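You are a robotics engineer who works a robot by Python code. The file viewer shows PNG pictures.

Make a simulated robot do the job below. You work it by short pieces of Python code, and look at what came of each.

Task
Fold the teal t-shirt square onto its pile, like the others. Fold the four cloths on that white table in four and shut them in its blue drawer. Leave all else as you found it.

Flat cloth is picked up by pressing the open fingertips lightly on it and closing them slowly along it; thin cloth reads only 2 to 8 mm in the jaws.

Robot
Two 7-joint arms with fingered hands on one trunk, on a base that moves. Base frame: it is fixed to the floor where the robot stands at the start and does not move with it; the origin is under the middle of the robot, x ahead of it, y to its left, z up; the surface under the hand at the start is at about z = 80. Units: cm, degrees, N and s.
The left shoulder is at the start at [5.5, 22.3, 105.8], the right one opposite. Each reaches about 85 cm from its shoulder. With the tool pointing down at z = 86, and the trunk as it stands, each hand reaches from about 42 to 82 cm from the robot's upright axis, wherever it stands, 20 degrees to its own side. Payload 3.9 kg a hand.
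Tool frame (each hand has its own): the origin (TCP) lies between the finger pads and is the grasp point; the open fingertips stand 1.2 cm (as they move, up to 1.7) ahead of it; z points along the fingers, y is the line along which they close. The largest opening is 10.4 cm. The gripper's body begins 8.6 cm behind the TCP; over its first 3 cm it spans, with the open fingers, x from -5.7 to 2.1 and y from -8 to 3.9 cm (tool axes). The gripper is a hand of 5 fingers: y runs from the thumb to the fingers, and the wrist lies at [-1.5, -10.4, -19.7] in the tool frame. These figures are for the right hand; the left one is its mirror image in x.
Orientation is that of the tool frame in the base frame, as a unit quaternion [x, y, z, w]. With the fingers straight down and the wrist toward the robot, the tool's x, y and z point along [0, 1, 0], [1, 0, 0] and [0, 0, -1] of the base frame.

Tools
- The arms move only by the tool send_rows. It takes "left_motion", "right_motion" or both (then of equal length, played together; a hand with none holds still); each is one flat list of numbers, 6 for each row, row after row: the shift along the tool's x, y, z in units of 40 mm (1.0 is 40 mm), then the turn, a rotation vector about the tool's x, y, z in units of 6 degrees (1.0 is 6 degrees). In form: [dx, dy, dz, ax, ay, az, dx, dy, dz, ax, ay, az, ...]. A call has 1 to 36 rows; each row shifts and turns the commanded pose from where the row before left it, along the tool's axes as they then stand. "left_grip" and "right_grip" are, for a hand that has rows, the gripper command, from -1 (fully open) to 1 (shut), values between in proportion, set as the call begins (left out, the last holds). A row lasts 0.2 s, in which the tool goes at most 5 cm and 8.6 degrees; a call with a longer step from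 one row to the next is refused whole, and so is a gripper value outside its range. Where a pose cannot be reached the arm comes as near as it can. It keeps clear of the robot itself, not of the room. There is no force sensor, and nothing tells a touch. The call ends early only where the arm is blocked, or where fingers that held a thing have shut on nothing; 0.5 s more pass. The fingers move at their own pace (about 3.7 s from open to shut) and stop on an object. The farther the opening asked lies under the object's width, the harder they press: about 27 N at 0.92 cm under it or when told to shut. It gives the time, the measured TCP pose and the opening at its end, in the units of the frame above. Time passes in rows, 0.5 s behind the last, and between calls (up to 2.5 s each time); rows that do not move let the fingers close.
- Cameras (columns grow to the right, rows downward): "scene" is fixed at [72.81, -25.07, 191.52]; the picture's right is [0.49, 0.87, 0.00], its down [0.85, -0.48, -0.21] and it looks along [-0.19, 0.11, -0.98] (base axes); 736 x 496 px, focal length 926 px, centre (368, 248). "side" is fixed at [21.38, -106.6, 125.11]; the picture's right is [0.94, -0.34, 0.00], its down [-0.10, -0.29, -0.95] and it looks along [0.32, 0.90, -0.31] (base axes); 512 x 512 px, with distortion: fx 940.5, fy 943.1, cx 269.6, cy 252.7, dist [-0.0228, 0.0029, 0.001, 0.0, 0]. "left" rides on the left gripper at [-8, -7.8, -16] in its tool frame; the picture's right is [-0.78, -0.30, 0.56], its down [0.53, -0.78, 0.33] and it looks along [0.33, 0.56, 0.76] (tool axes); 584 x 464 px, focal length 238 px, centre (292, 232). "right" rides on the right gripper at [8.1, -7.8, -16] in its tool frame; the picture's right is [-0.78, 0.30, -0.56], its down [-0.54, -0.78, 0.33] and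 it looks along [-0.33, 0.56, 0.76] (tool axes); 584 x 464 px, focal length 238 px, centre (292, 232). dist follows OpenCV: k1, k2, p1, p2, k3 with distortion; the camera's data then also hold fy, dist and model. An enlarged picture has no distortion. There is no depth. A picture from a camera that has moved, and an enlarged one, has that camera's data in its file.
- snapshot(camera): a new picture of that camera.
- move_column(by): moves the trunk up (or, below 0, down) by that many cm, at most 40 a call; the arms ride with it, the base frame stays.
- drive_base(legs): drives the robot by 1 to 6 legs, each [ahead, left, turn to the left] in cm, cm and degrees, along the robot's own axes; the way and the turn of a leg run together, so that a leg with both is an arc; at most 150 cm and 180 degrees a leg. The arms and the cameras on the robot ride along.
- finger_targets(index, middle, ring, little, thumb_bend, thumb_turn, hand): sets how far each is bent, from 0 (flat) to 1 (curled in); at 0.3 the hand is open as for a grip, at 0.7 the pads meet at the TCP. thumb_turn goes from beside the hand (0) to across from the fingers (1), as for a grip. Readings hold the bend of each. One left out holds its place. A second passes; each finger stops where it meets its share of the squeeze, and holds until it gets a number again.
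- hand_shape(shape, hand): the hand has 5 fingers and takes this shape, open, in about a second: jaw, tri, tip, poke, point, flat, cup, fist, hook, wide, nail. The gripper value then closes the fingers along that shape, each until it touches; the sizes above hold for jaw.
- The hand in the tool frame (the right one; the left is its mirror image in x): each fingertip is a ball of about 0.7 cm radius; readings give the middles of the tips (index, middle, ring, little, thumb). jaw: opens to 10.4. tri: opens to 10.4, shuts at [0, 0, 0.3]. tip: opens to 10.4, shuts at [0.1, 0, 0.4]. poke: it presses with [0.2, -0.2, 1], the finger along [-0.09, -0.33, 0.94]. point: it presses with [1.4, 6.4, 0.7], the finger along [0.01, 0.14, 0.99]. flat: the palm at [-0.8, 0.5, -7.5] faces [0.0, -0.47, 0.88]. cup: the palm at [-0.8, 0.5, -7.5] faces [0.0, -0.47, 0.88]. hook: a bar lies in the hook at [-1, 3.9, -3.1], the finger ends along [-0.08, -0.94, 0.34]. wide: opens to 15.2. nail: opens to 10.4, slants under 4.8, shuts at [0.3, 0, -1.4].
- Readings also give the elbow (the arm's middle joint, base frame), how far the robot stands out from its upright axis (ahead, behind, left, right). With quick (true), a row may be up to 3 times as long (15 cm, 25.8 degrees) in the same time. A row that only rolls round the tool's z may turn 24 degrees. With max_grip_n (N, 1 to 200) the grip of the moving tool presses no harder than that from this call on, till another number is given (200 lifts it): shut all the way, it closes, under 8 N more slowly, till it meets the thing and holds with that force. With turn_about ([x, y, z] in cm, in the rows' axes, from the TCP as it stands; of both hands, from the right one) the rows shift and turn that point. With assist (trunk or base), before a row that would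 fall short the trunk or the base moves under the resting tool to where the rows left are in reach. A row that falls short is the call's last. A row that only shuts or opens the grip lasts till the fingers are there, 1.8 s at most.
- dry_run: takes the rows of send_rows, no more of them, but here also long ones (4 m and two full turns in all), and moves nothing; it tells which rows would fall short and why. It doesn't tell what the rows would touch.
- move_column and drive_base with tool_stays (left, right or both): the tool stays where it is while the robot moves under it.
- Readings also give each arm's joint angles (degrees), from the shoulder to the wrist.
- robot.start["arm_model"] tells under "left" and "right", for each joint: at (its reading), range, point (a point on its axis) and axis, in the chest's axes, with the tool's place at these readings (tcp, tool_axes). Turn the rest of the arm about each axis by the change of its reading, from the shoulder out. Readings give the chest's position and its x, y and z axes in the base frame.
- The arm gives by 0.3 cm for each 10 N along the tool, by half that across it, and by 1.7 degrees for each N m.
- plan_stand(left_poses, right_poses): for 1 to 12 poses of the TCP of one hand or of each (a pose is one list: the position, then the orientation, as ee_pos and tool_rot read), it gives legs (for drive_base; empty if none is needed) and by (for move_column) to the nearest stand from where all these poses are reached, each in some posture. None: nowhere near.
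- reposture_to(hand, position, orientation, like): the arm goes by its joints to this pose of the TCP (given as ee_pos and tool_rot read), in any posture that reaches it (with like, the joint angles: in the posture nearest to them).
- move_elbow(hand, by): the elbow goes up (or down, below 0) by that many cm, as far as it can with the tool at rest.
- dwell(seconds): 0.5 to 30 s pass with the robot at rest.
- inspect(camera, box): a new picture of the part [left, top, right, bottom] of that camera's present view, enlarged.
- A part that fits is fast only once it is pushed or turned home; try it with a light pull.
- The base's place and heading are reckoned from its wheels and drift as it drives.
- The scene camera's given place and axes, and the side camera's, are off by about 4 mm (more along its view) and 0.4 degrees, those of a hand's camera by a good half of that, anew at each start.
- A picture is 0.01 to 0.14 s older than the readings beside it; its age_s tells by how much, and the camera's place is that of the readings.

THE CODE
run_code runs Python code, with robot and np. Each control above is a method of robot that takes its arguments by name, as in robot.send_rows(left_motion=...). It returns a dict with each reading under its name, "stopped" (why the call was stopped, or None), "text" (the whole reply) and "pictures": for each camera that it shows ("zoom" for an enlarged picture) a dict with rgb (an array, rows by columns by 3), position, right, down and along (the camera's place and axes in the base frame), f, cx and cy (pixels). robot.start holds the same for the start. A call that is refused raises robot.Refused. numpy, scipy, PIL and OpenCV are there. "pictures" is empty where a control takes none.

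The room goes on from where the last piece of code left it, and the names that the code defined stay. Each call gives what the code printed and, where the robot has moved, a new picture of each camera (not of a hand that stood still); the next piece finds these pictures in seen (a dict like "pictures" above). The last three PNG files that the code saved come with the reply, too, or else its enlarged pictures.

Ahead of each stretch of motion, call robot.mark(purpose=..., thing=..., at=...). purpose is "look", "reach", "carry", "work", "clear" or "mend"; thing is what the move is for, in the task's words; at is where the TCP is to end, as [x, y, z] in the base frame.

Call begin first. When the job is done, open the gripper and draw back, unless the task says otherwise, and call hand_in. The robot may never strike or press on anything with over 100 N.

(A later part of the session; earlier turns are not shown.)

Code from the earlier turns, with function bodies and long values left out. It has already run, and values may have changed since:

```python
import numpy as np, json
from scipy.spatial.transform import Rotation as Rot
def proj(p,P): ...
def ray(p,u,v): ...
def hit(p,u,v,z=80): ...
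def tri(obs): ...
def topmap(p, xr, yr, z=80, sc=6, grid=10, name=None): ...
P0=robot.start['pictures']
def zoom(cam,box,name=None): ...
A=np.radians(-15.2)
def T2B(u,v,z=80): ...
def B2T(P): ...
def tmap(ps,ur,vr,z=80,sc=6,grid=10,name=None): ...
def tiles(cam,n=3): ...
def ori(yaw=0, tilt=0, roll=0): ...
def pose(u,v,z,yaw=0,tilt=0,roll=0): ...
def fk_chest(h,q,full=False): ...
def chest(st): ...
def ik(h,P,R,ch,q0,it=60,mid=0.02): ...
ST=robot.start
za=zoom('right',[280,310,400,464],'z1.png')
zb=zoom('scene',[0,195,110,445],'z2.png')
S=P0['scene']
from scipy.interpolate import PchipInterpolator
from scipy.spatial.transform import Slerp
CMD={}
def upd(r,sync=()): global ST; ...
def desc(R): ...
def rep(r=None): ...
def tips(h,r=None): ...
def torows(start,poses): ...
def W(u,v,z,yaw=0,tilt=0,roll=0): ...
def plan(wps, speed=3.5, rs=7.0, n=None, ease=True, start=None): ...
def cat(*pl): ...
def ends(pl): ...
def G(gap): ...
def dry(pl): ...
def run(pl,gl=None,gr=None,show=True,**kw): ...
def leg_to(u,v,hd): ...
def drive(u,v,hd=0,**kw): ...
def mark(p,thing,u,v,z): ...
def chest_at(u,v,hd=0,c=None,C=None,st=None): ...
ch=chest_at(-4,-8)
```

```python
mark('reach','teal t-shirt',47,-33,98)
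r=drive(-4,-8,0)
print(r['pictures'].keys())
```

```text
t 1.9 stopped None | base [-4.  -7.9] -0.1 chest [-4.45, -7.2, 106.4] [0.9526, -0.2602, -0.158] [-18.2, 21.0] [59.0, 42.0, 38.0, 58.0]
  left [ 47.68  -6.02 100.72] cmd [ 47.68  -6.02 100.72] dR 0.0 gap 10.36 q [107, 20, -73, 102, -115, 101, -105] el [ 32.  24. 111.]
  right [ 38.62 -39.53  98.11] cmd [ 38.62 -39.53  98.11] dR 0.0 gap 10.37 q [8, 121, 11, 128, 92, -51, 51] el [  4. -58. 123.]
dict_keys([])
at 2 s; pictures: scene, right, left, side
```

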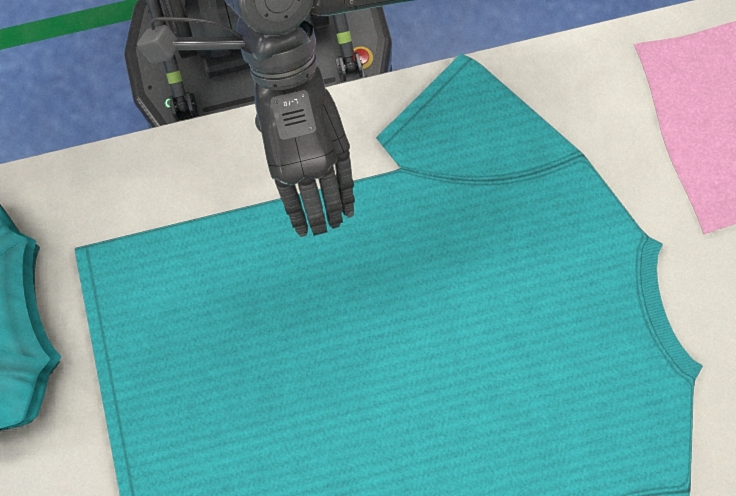

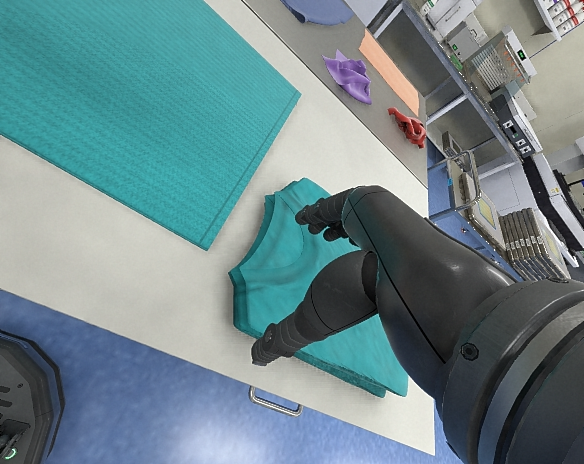

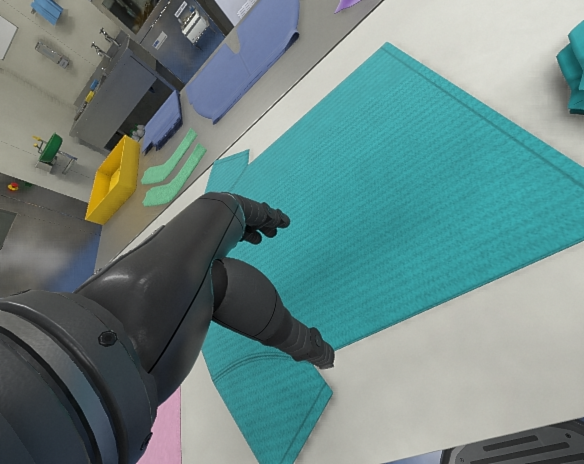

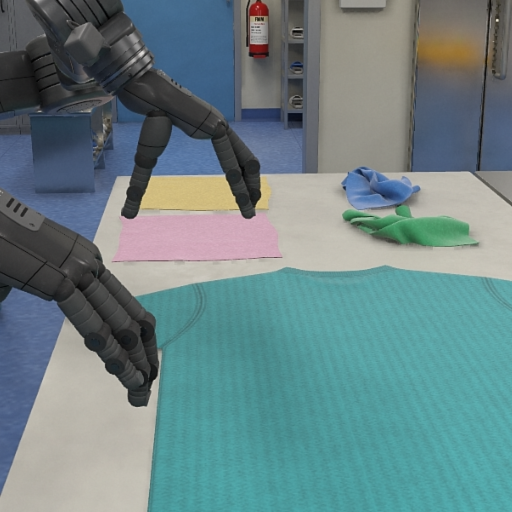

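```python
TR=tiles('right');TL=tiles('left')
tmap(TR,(20,110),(-110,10),z=80,sc=8,name='a.png')
tmap(TL,(20,110),(-50,60),z=80.3,sc=8,name='b.png')
zc=zoom('right',[220,300,440,464],'z1.png')
PR1=dict(seen['right']);PL1=dict(seen['left'])
```

```text
at 2 s; pictures: a.png, b.png, z1.png
```

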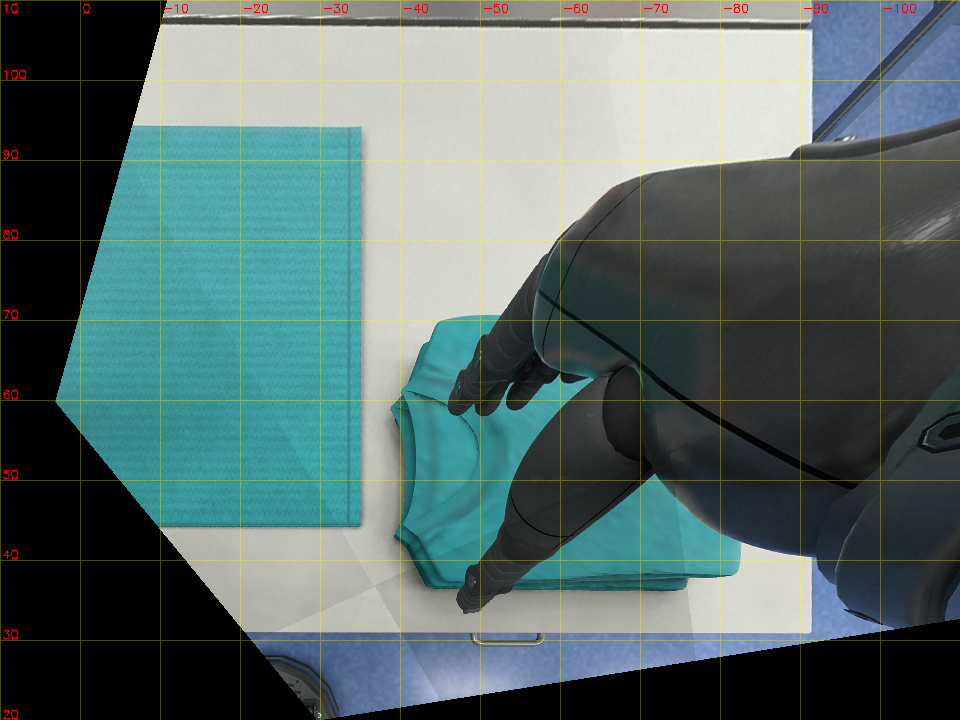

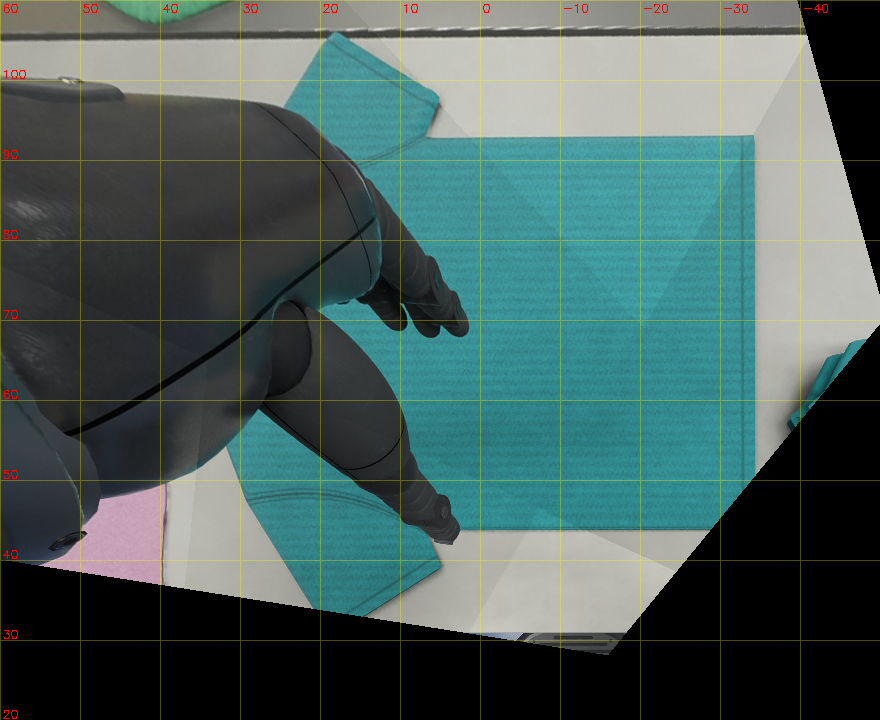

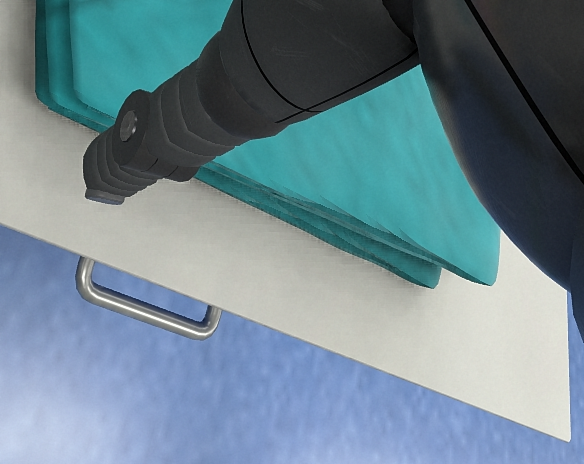

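```python
ch=chest(ST)
P,R=W(47,-31.8,91)
qt,e,a,el=ik('right',P,R,ch,[85,70,-82,125,48,-68,65]);print(qt.round(),e,a,B2T(el).round())
def simjoint(h,qt,ch=None):
    ch=ch or chest(ST); q0=np.array(ST[h+'_joint angles'])
    for t in np.linspace(0,1,9):
        p,r,pts,_=fk_chest(h,q0+(np.array(qt)-q0)*t,True); print(B2T(ch[0]+ch[1]@p).round(1),desc(Rot.from_matrix(ch[1]@r)),B2T(ch[0]+ch[1]@pts[3]).round())
simjoint('right',qt)
pl=plan({'right':[W(47,-31.8,91),W(47,-31.8,81.2),W(55.5,-31.8,89),W(65,-31.8,82.5)]});print(dry(pl))
pl=plan({'right':[W(47,-31.8,91),W(75,-31.8,82.5)]});print(dry(pl))
pl=plan({'left':[W(36,18.5,88),W(35.6,18.5,81.2),W(55.5,18.5,98,0,5),W(75.5,18.5,82.5,0,15)]});print(dry(pl))
```

```text
[ 99.  60. -80. 119.  63. -79.  59.] 1.7852165294699933e-14 9.428802268262993e-15 [ 19. -58. 106.]
[ 38.5 -39.4  98.3] ('y', array([ 1., -0.,  0.]), 'z', array([ 0., -0., -1.])) [  4. -58. 123.]
[ 38.3 -43.7  97.8] ('y', array([ 0.99, -0.13,  0.02]), 'z', array([ 0.03,  0.07, -1.  ])) [  1. -60. 119.]
[ 38.3 -46.   96.1] ('y', array([ 0.98, -0.22,  0.02]), 'z', array([ 0.05,  0.14, -0.99])) [ -0. -62. 115.]
[ 38.9 -46.1  93.9] ('y', array([ 0.97, -0.25, -0.01]), 'z', array([ 0.04,  0.21, -0.98])) [  1. -63. 110.]
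[ 40.1 -44.5  91.8] ('y', array([ 0.97, -0.24, -0.04]), 'z', array([ 0.03,  0.25, -0.97])) [  3. -63. 107.]
[ 41.8 -41.6  90.4] ('y', array([ 0.98, -0.2 , -0.05]), 'z', array([ 0.  ,  0.26, -0.97])) [  6. -63. 104.]
[ 43.6 -38.1  89.8] ('y', array([ 0.99, -0.14, -0.05]), 'z', array([-0.02,  0.22, -0.97])) [ 11. -62. 103.]
[ 45.4 -34.6  90. ] ('y', array([ 1.  , -0.06, -0.04]), 'z', array([-0.03,  0.14, -0.99])) [ 15. -60. 104.]
[ 47.  -31.8  91. ] ('y', array([1., 0., 0.]), 'z', array([ 0., -0., -1.])) [ 19. -58. 106.]
every row is in reach
right fingertips at the last pose, as now bent (base frame): [[60.1, -48.6, 82.3], [59.7, -50.2, 82.2], [59.3, -51.9, 82.6], [58.7, -53.3, 84.5], [48.6, -46.1, 82.4]]
right hand would fall short: row 11, 12, 13, 14 (row 11: joint 1, 2 at its end (1 is at the shoulder); short by 2.5 cm and 0.0 degrees; another posture of the arm reaches the last pose; with assist the robot looks for a place from which the rows are in reach)
right fingertips at the last pose, as now bent (base frame): [[69.7, -51.2, 82.3], [69.4, -52.9, 82.2], [68.9, -54.5, 82.6], [68.3, -55.9, 84.5], [58.3, -48.7, 82.4]]
every row is in reach
left fingertips at the last pose, as now bent (base frame): [[83.0, -4.0, 83.8], [83.5, -2.3, 83.8], [84.0, -0.7, 84.2], [83.6, 1.0, 85.9], [72.2, -0.4, 80.9]]
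at 2 s; pictures: scene, side
```

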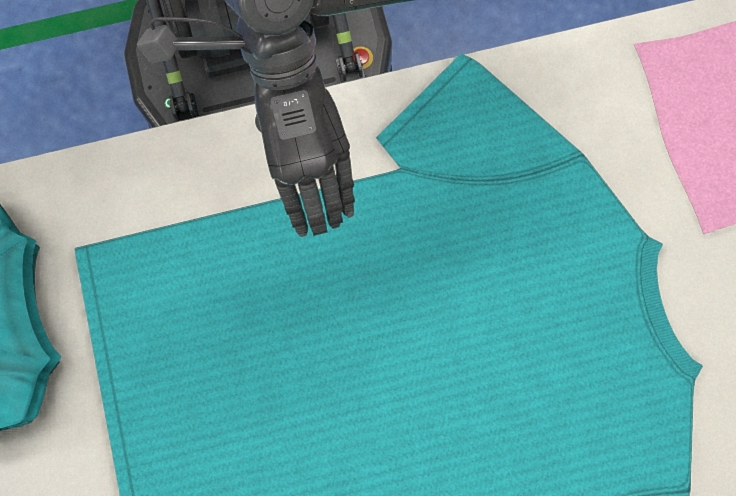

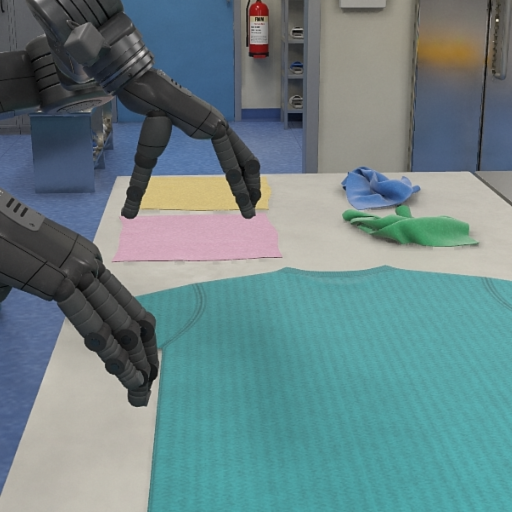

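```python
def repost(h,pose_,like):
    r=robot.reposture_to(hand=h,position=[float(x) for x in pose_[0]],orientation=[float(x) for x in pose_[1].as_quat()],like=[float(x) for x in like]); upd(r,(h,)); rep(r); return r
mark('reach','teal t-shirt',47,-31.8,81.3)
repost('right',W(46,-31.8,94),[92,62,-82,119,55,-72,62])
pl=plan({'left':[W(38,14,91),W(35.3,18.4,84)],'right':[W(46.6,-31.8,88.5),W(47,-31.8,84)]})
print(dry(pl))
run(pl,gl=3.6,gr=3.6)
for h in('left','right'):print(ST[h+'_fingertips'],ST[h+'_bend'],tips(h))
```

```text
t 6.1 stopped None | base [-4.  -7.9] -0.1 chest [-4.36, -7.23, 106.33] [0.9523, -0.26, -0.1595] [-18.2, 21.0] [59.0, 42.0, 38.0, 57.0]
  left [ 47.66  -6.07 100.74] cmd [ 47.68  -6.02 100.72] dR 0.1 gap 10.36 q [107, 20, -72, 102, -115, 101, -105] el [ 32.  24. 111.]
  right [ 45.97 -31.8   93.93] cmd [ 45.97 -31.8   93.93] dR 0.0 gap 10.37 q [99, 60, -74, 120, 66, -85, 58] el [ 19. -58. 106.]
every row is in reach
left fingertips at the last pose, as now bent (base frame): [[44.3, 6.5, 83.8], [44.8, 8.1, 83.7], [45.3, 9.7, 84.1], [45.4, 11.2, 86.0], [33.1, 10.1, 83.9]]
right fingertips at the last pose, as now bent (base frame): [[42.8, -44.0, 83.8], [42.5, -45.7, 83.7], [42.0, -47.3, 84.1], [41.4, -48.7, 86.0], [31.4, -41.5, 83.8]]
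t 9.5 stopped None | base [-4.  -7.9] -0.1 chest [-4.45, -7.05, 106.39] [0.9526, -0.2603, -0.1577] [-18.2, 21.0] [57.0, 42.0, 61.0, 57.0]
  left [35.22 18.42 84.11] cmd [35.3 18.4 84. ] dR 0.2 gap 3.67 q [85, 79, -80, 143, -129, 74, -112] el [  9.  46. 104.]
  right [ 47.06 -31.78  84.09] cmd [ 47.  -31.8  84. ] dR 0.2 gap 3.56 q [86, 61, -79, 120, 52, -74, 62] el [ 19. -58. 102.]
[[-0.53, 2.42, 0.5], [1.21, 2.46, 0.4], [2.66, 2.63, -0.03], [4.27, 2.81, -1.12], [-0.06, -2.6, 0.21]] [0.57, 0.56, 0.56, 0.56, 0.56, 1.0] [[37.64 17.89 83.6 ]
 [37.68 19.63 83.7 ]
 [37.85 21.08 84.13]
 [38.03 22.69 85.22]
 [32.62 18.36 83.91]]
[[0.56, 2.47, 0.33], [-1.08, 2.49, 0.37], [-2.72, 2.62, -0.08], [-4.33, 2.83, -1.12], [0.02, -2.51, 0.3]] [0.57, 0.57, 0.56, 0.56, 0.57, 1.0] [[ 49.53 -31.22  83.77]
 [ 49.55 -32.86  83.73]
 [ 49.68 -34.5   84.18]
 [ 49.89 -36.11  85.23]
 [ 44.55 -31.77  83.78]]
at 10 s; pictures: scene, right, left, side
```

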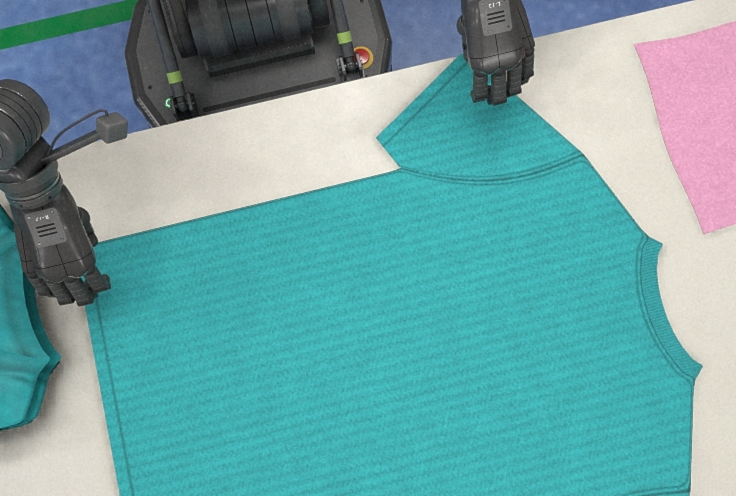

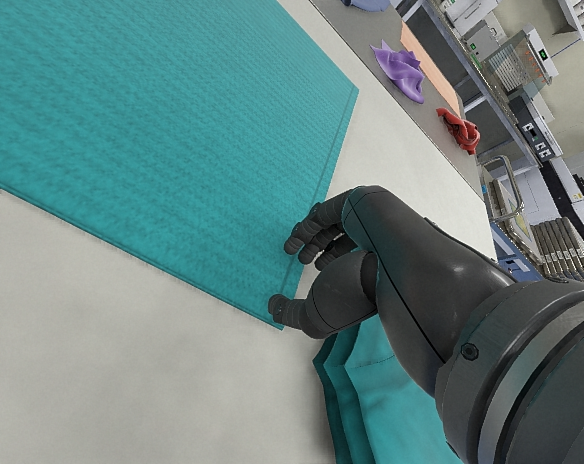

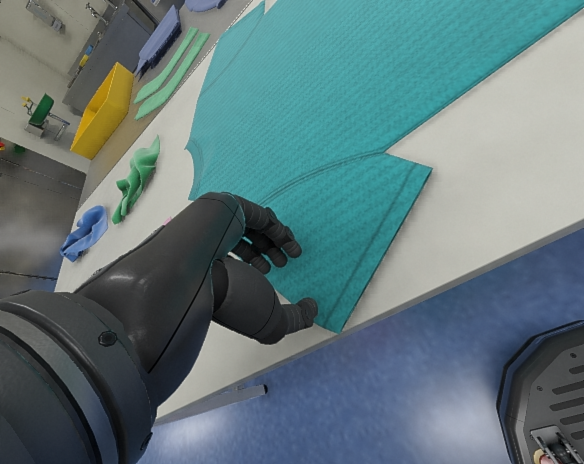

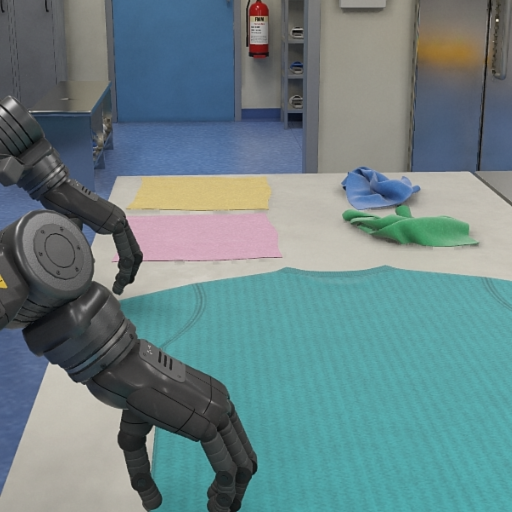

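```python
za=zoom('right',[240,200,400,360],'z1.png')
zb=zoom('left',[240,200,400,360],'z2.png')
X,e=tri([(seen['right'],282.5,329),(PR1,208,251)]);print(B2T(X).round(2),e)
X,e=tri([(seen['left'],432,168),(PL1,333,393.5)]);print(B2T(X).round(2),e)
X,e=tri([(seen['left'],387,152.5),(P0['left'],456,338)]);print(B2T(X).round(2),e)
print(B2T(hit(seen['left'],339,333,80.4)),B2T(hit(seen['right'],282.5,329,80.4)))
zs=zoom('side',[100,420,280,512],'z3.png')
```

```text
[ 44.21 -35.11  80.21] [np.float64(0.01), np.float64(0.01)]
[39.    5.09 80.18] [np.float64(0.09), np.float64(0.09)]
[43.75  6.83 79.51] [np.float64(0.03), np.float64(0.03)]
[30.58637634 18.33886695 80.4       ] [ 44.17253532 -35.01182296  80.4       ]
at 10 s; pictures: z1.png, z2.png, z3.png
```

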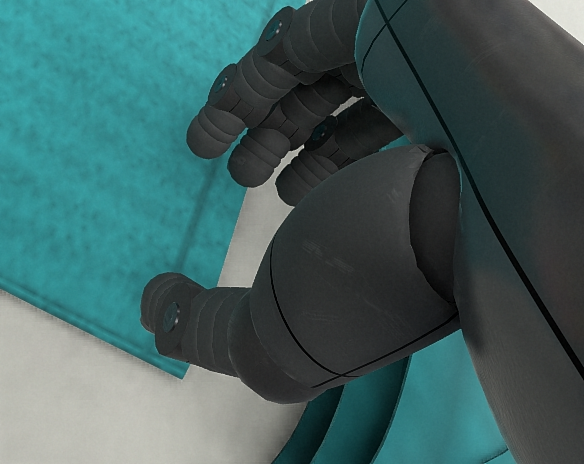

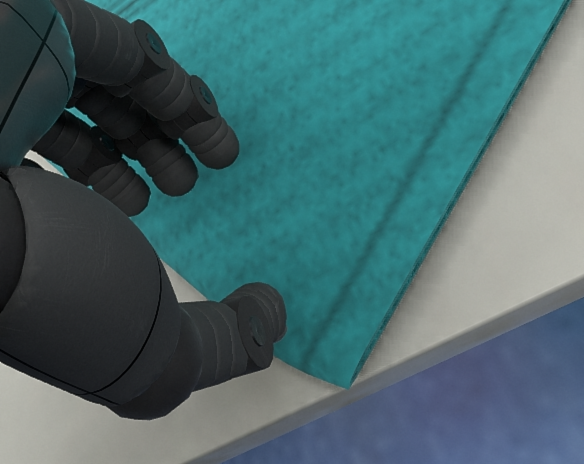

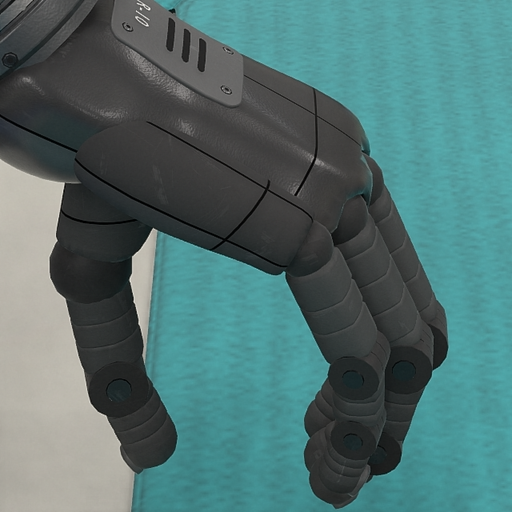

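```python
pl=plan({'left':[W(35.2,18.1,80.9)],'right':[W(47.2,-32.3,80.9)]},speed=1.0)
run(pl)
for h in('left','right'):print(ST[h+'_bend'],tips(h))
za=zoom('right',[240,200,400,360],'z1.png')
zb=zoom('left',[240,200,400,360],'z2.png')
```

```text
t 11.0 stopped None | base [-4.  -7.9] -0.1 chest [-4.56, -7.01, 106.4] [0.9528, -0.2603, -0.1566] [-18.2, 21.0] [58.0, 42.0, 60.0, 57.0]
  left [35.11 18.13 81.25] cmd [35.2 18.1 80.9] dR 0.1 gap 3.67 q [80, 78, -82, 142, -136, 72, -109] el [ 10.  46. 103.]
  right [ 47.23 -32.26  81.31] cmd [ 47.2 -32.3  80.9] dR 0.5 gap 3.54 q [84, 61, -82, 118, 49, -70, 63] el [ 18. -58. 102.]
[0.57, 0.57, 0.56, 0.56, 0.56, 1.0] [[37.53 17.6  80.75]
 [37.56 19.34 80.85]
 [37.73 20.79 81.28]
 [37.91 22.4  82.37]
 [32.69 18.17 81.02]]
[0.57, 0.57, 0.56, 0.56, 0.56, 1.0] [[ 49.7  -31.68  81.  ]
 [ 49.66 -33.35  80.91]
 [ 49.86 -34.96  81.41]
 [ 50.07 -36.57  82.45]
 [ 44.72 -32.25  80.99]]
at 11 s; pictures: scene, right, left, side, z1.png, z2.png
```

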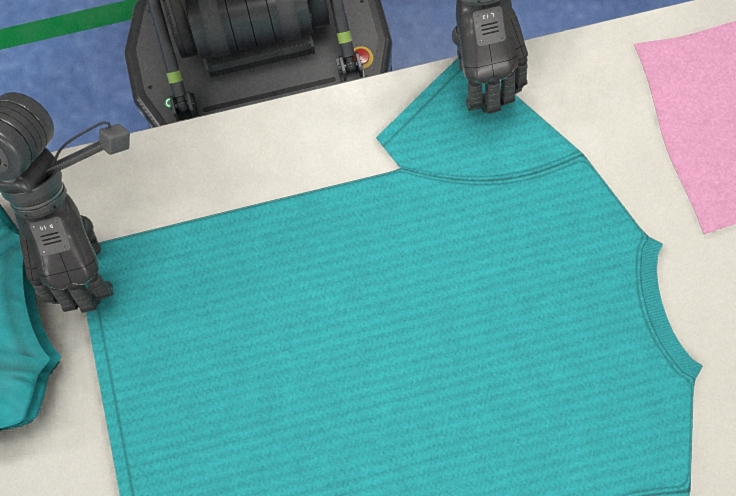

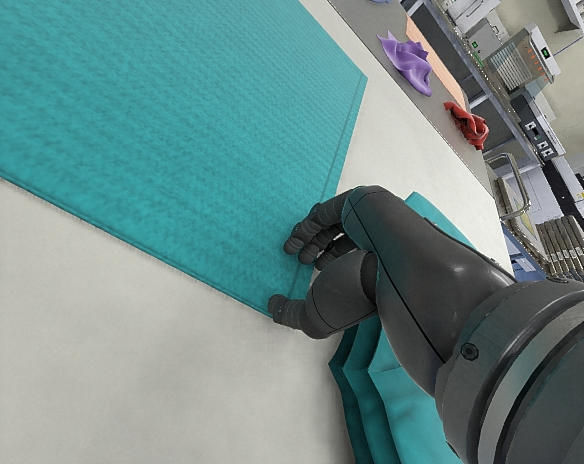

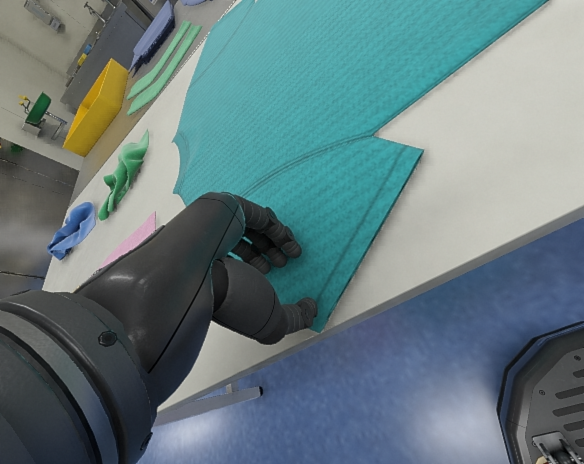

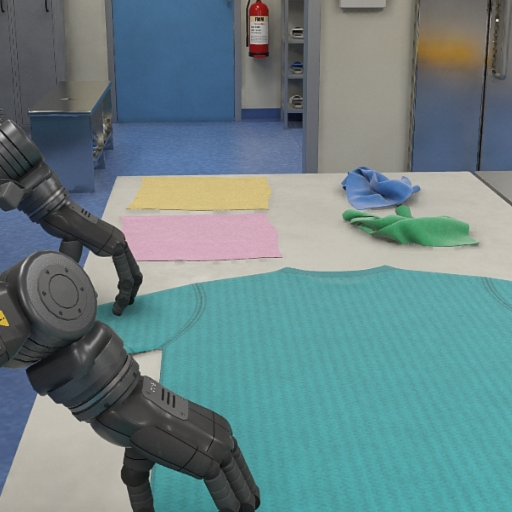

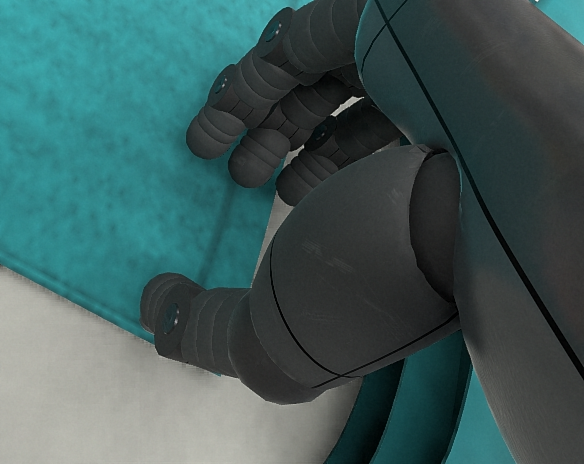

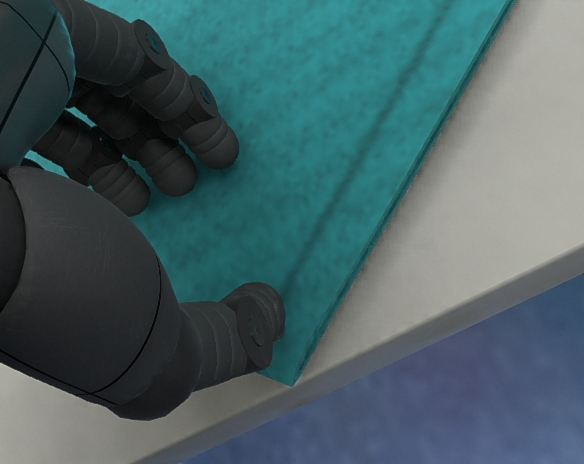

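```python
pl=plan({'left':[W(36.7,18.1,81.0)],'right':[W(48.7,-32.3,81.0)]},n=7,ease=False)
pl=cat(pl,{h:[v[-1]]*3 for h,v in pl.items()})
run(pl,gl=0,gr=0)
for h in('left','right'):print(ST[h+'_bend'],tips(h))
za=zoom('right',[240,200,400,360],'z1.png')
zb=zoom('left',[240,200,400,360],'z2.png')
```

```text
t 13.5 stopped None | base [-4.  -7.9] -0.1 chest [-4.54, -7.04, 106.38] [0.9526, -0.2604, -0.1571] [-18.2, 21.0] [57.0, 42.0, 60.0, 56.0]
  left [36.62 18.06 81.29] cmd [36.7 18.1 81. ] dR 0.1 gap 0.0 q [80, 76, -82, 140, -135, 72, -110] el [ 11.  46. 103.]
  right [ 48.69 -32.25  81.36] cmd [ 48.7 -32.3  81. ] dR 0.5 gap 0.0 q [84, 59, -81, 115, 50, -69, 61] el [ 19. -57. 102.]
[0.7, 0.71, 0.72, 0.72, 0.7, 1.0] [[36.81 17.41 80.88]
 [36.92 19.01 80.95]
 [36.65 20.79 81.22]
 [36.74 22.33 82.59]
 [35.93 18.12 80.97]]
[0.7, 0.71, 0.72, 0.72, 0.7, 1.0] [[ 49.02 -31.51  80.97]
 [ 48.97 -33.34  81.  ]
 [ 48.68 -34.9   81.21]
 [ 48.77 -36.54  82.54]
 [ 47.89 -32.38  81.04]]
at 14 s; pictures: scene, right, left, side, z1.png, z2.png
```

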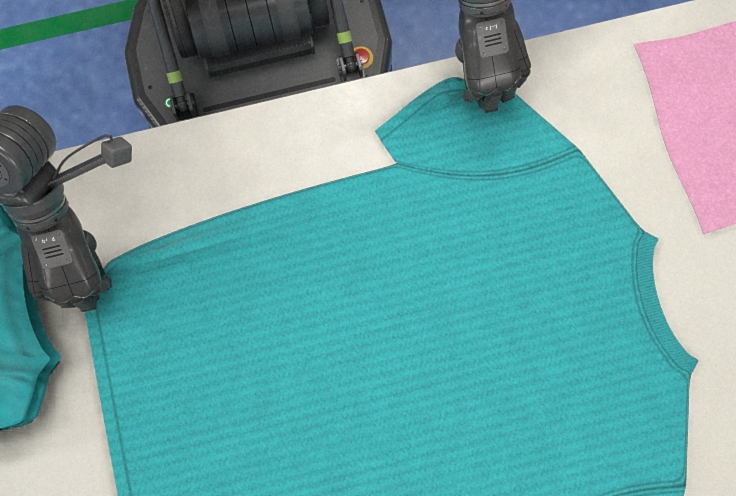

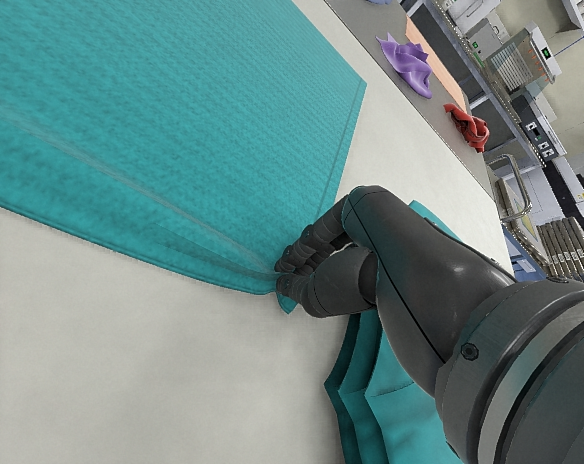

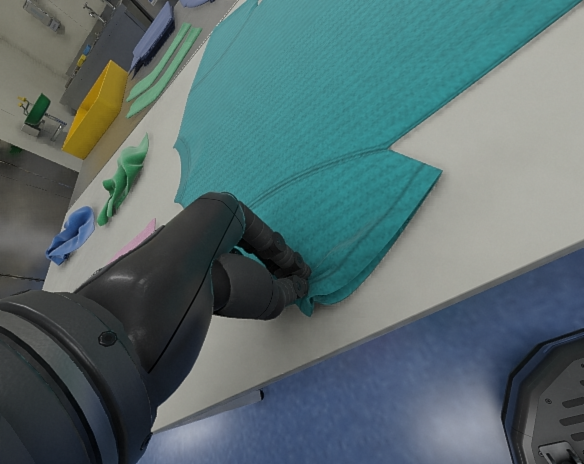

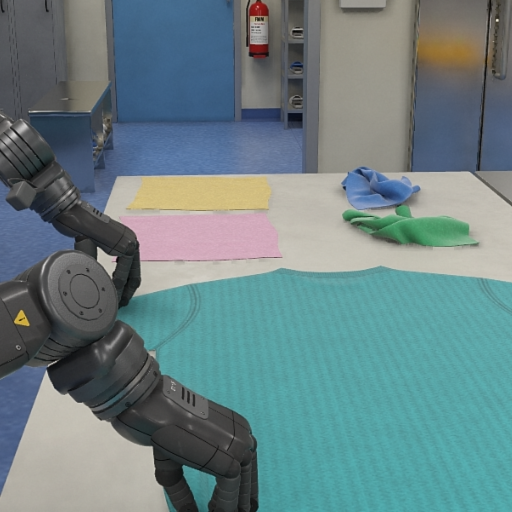

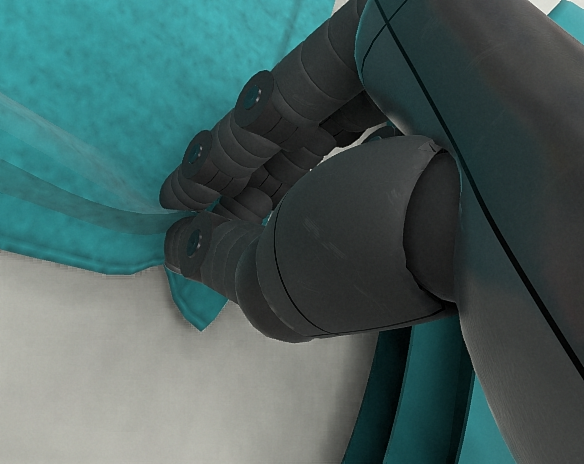

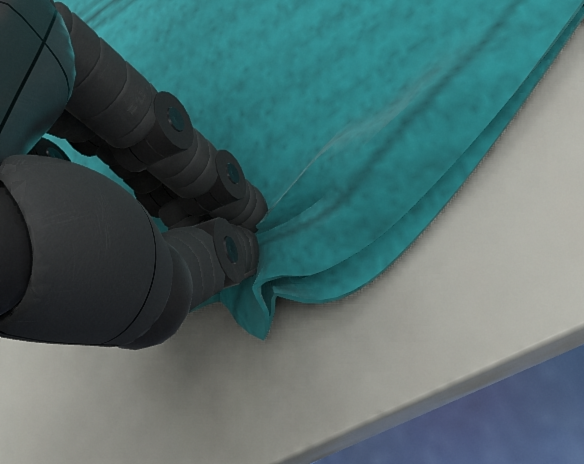

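```python
mark('work','teal t-shirt',74,17.8,83)
pl=plan({'left':[W(40.5,18.0,87.5)],'right':[W(49.8,-32.3,84.5)]},speed=1.6)
run(pl)
for h in('left','right'):print(ST[h+'_bend'],tips(h))
za=zoom('right',[220,200,380,360],'z1.png')
zb=zoom('left',[240,200,400,360],'z2.png')
```

```text
t 15.8 stopped None | base [-4.  -7.9] -0.1 chest [-4.41, -7.07, 106.37] [0.9525, -0.2603, -0.1583] [-18.2, 21.0] [58.0, 42.0, 60.0, 56.0]
  left [40.35 18.06 87.62] cmd [40.5 18.  87.5] dR 0.2 gap 0.0 q [89, 72, -75, 133, -121, 78, -117] el [ 13.  45. 104.]
  right [ 49.8  -32.29  84.58] cmd [ 49.8 -32.3  84.5] dR 0.2 gap 0.0 q [88, 58, -79, 114, 54, -73, 58] el [ 20. -57. 102.]
[0.7, 0.7, 0.72, 0.72, 0.7, 1.0] [[40.4  17.33 87.23]
 [40.86 18.9  87.1 ]
 [40.38 20.79 87.55]
 [40.48 22.33 88.92]
 [40.01 18.24 87.47]]
[0.7, 0.71, 0.72, 0.72, 0.71, 1.0] [[ 50.27 -31.64  84.19]
 [ 50.08 -33.38  84.22]
 [ 49.79 -34.94  84.44]
 [ 49.88 -36.58  85.77]
 [ 49.   -32.42  84.27]]
at 16 s; pictures: scene, right, left, side, z1.png, z2.png
```

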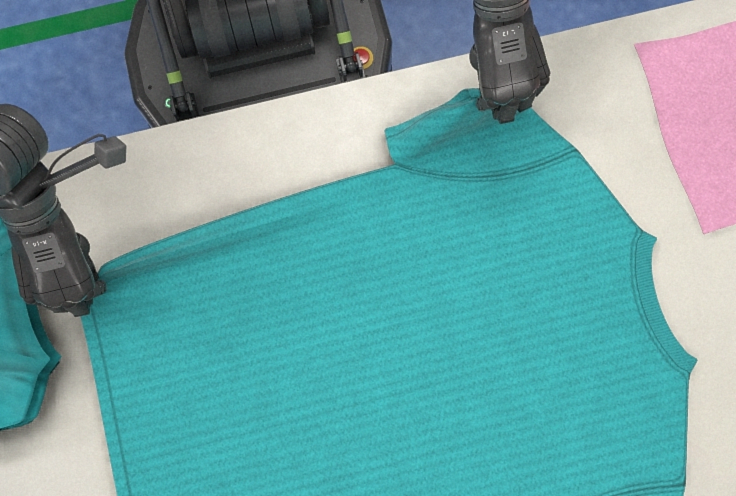

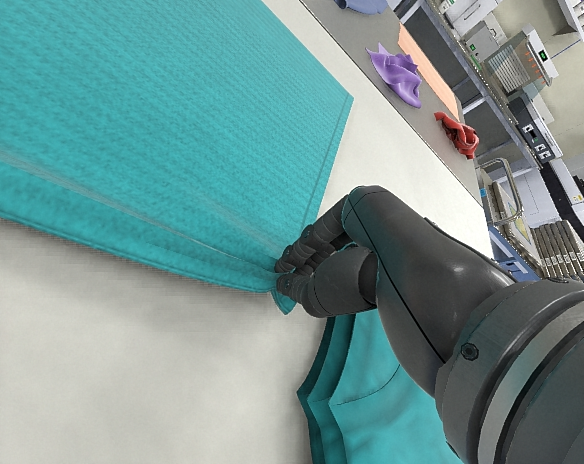

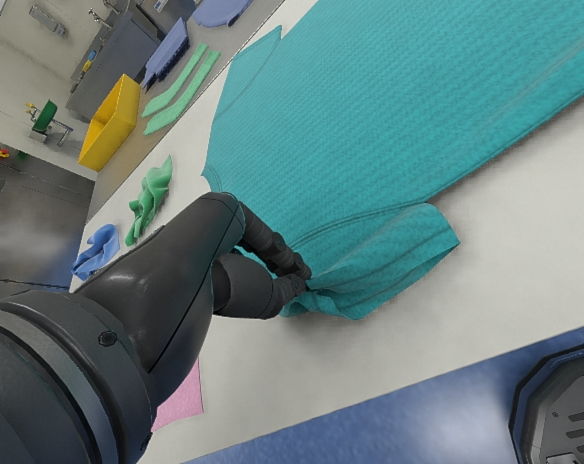

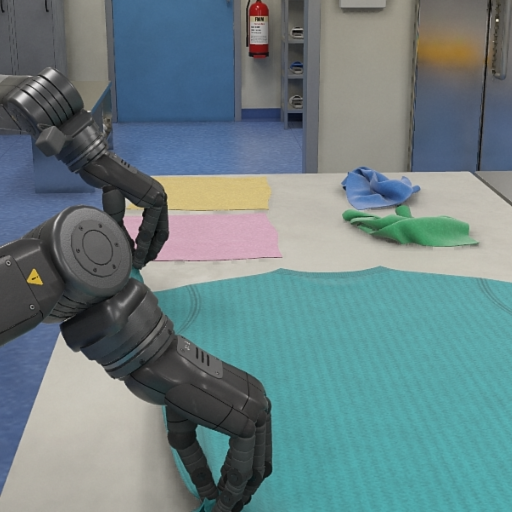

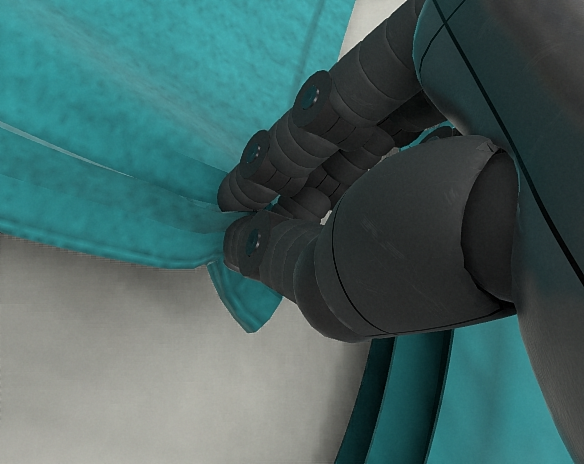

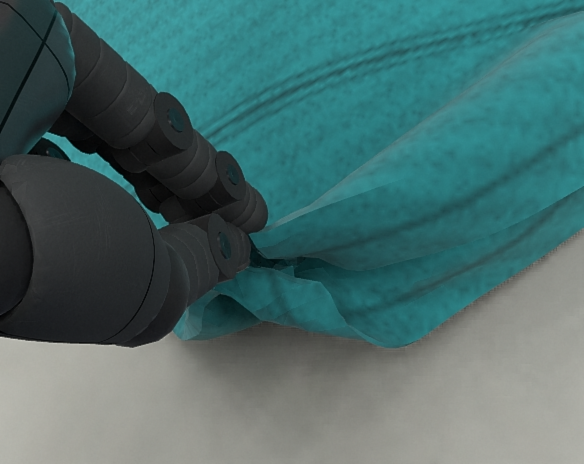

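```python
pl=plan({'left':[W(47,18.0,94),W(55,18.0,97,0,3),W(64,18,92.5,0,6),W(71.5,18,84,0,8)],'right':[W(52,-32.3,86.5),W(55,-32.3,87.3),W(58.3,-32.3,86),W(60.8,-32.3,83.5)]},speed=2.8)
print(dry(pl))
run(pl)
tmap([seen['scene']],(25,105),(-60,50),z=80.4,sc=8,name='a.png')
```

```text
every row is in reach
left fingertips at the last pose, as now bent (base frame): [[73.6, -2.0, 83.7], [74.4, -0.6, 83.7], [74.3, 1.3, 84.0], [74.7, 2.9, 85.3], [73.3, -1.0, 83.8]]
right fingertips at the last pose, as now bent (base frame): [[50.8, -46.6, 83.2], [50.2, -48.3, 83.2], [49.5, -49.7, 83.5], [49.2, -51.3, 84.8], [49.4, -47.0, 83.3]]
t 19.9 stopped None | base [-4.  -7.9] -0.1 chest [-4.27, -7.14, 106.43] [0.9524, -0.2602, -0.1591] [-18.2, 21.0] [80.0, 42.0, 45.0, 51.0]
  left [71.39 18.01 84.09] cmd [71.5 18.  84. ] dR 0.1 gap 0.0 q [89, 33, -76, 58, -123, 52, -148] el [ 30.  30. 101.]
  right [ 60.8  -32.35  83.63] cmd [ 60.8 -32.3  83.5] dR 0.2 gap 0.0 q [89, 45, -79, 86, 57, -66, 45] el [ 26. -52. 102.]
at 20 s; pictures: scene, right, left, side, a.png
```

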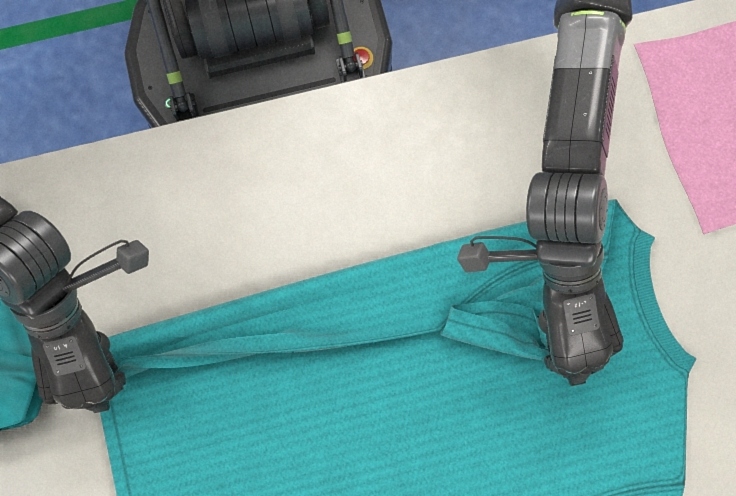

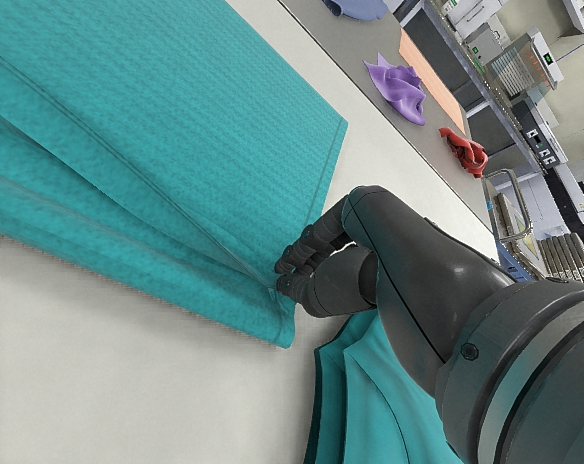

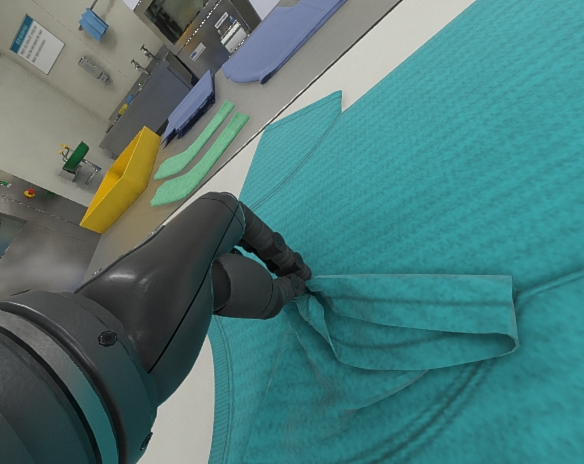

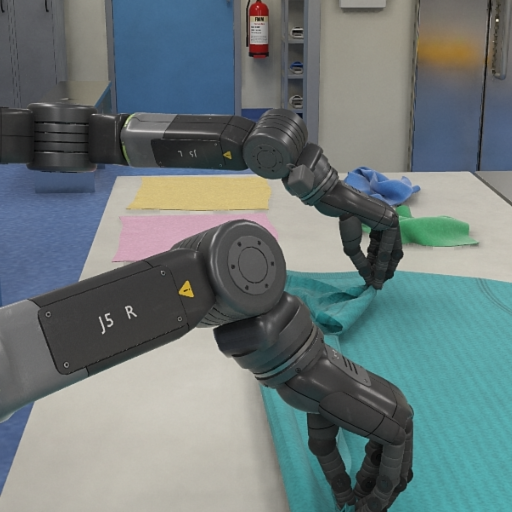

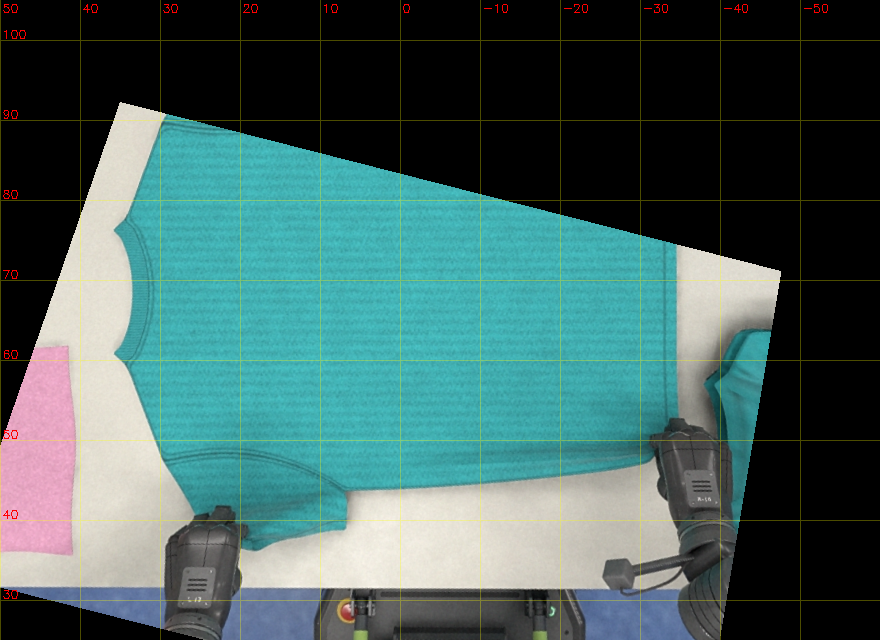

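```python
def snap(c): return robot.snapshot(camera=c)['pictures'][c]
tmap([snap('scene')],(35,100),(-50,50),z=81,sc=10,grid=5,name='a.png')
```

```text
at 20 s; pictures: a.png
```

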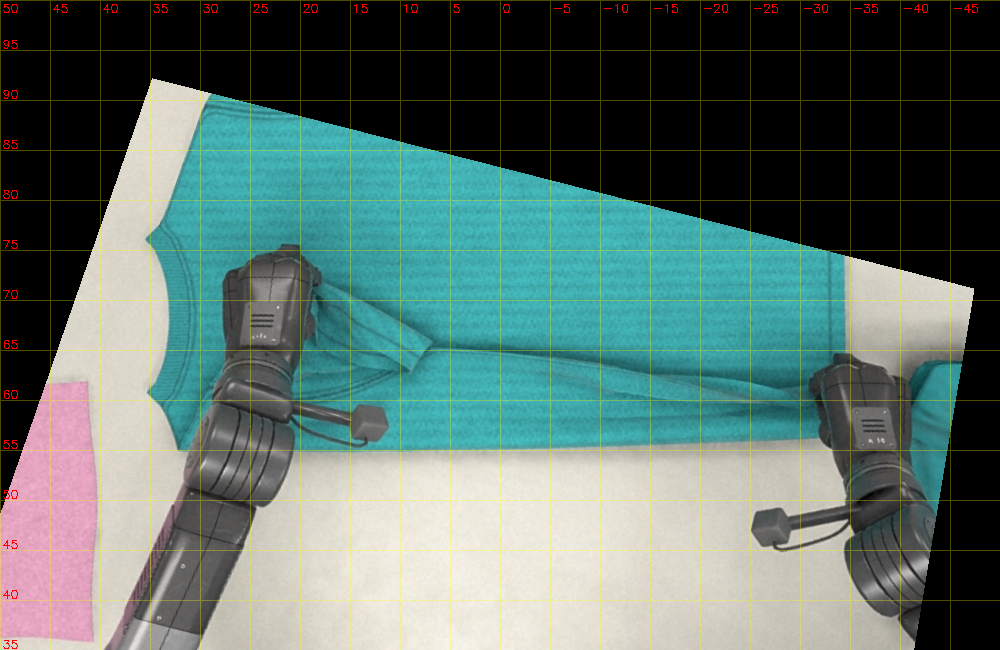

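```python
mark('clear','teal t-shirt',75,18,92)
pl=plan({'left':[W(72.3,18,83,0,8),W(73.5,18,83.2,0,8)],'right':[W(61.3,-32.3,82.7),W(62.5,-32.3,82.9)]},n=7,ease=False)
pl=cat(pl,plan({'left':[W(75.5,18,86,0,12),W(74,20,95,0,15)],'right':[W(65,-32.3,85.5),W(70,-32,95,0,10)]},speed=2.8,start=ends(pl)))
run(pl,gl=3.6,gr=3.6)
tmap([snap('scene')],(35,100),(-50,50),z=81,sc=10,grid=5,name='a.png')
```

```text
t 23.5 stopped None | base [-4.  -7.9] -0.1 chest [-4.22, -7.12, 106.41] [0.9523, -0.2602, -0.1596] [-18.2, 21.0] [83.0, 42.0, 46.0, 46.0]
  left [73.93 20.09 95.14] cmd [74. 20. 95.] dR 0.3 gap 3.67 q [98, 33, -74, 55, -120, 53, -154] el [ 30.  31. 106.]
  right [ 70.06 -32.02  95.14] cmd [ 70. -32.  95.] dR 0.2 gap 3.64 q [99, 34, -75, 66, 58, -63, 34] el [ 30. -47. 106.]
at 24 s; pictures: scene, right, left, side, a.png
```

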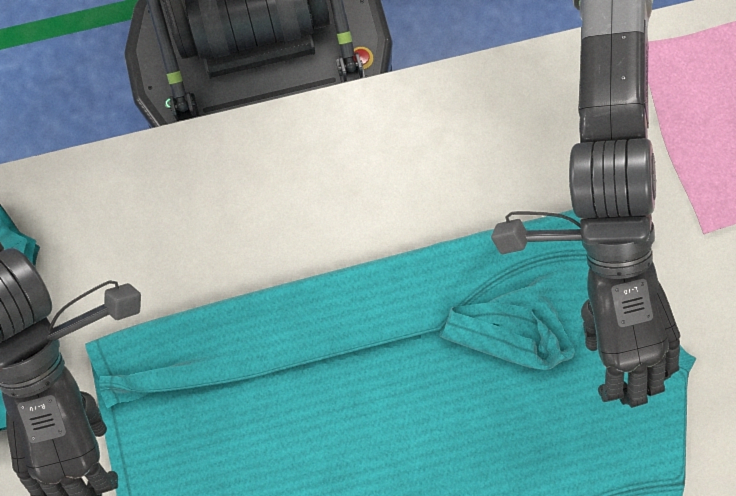

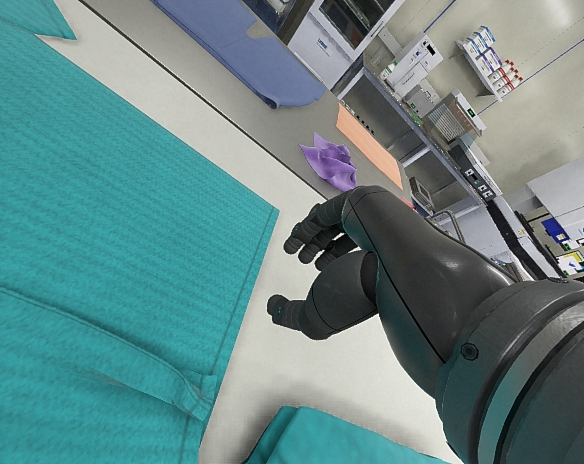

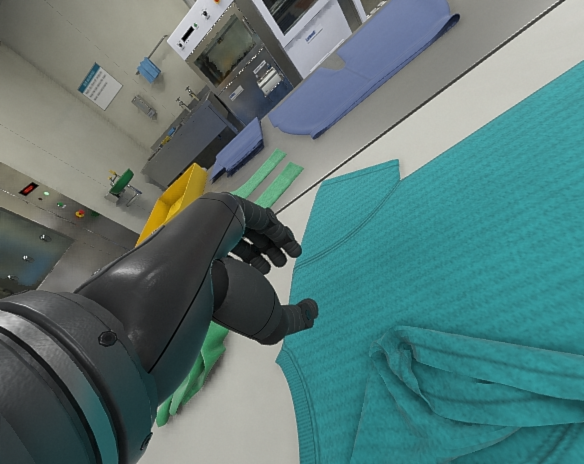

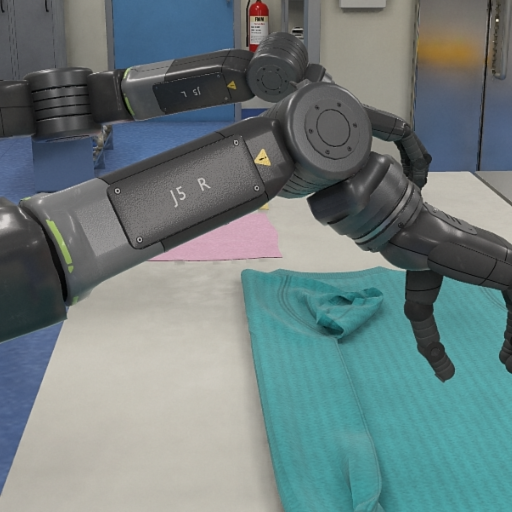

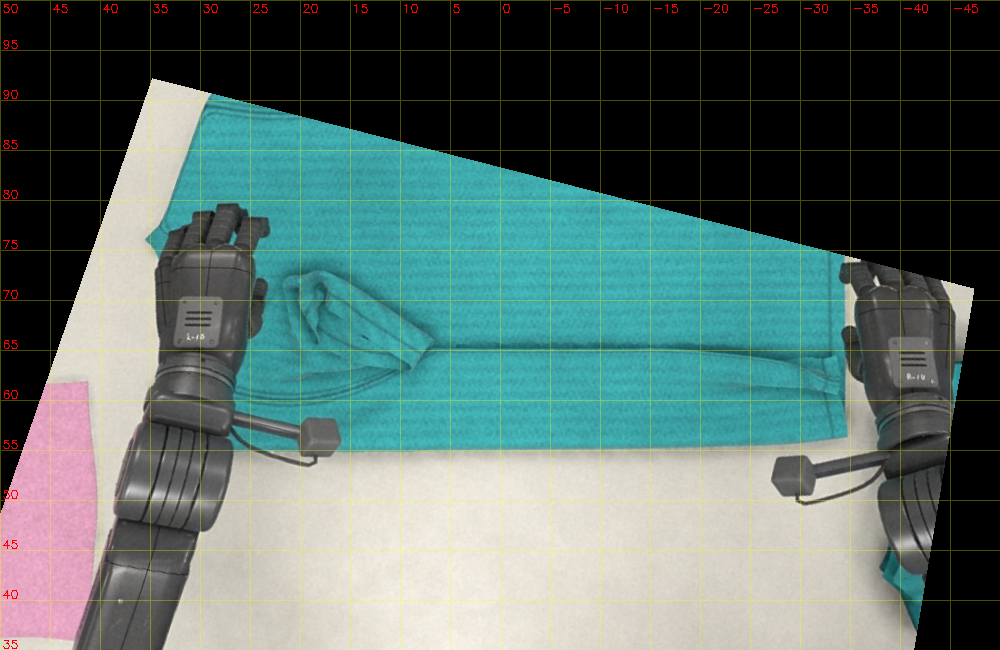

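```python
za=zoom('side',[230,250,400,370],'z1.png')
zb=zoom('scene',[420,250,600,390],'z2.png')
zc=zoom('right',[110,330,260,450],'z3.png')
```

```text
at 24 s; pictures: z1.png, z2.png, z3.png
```

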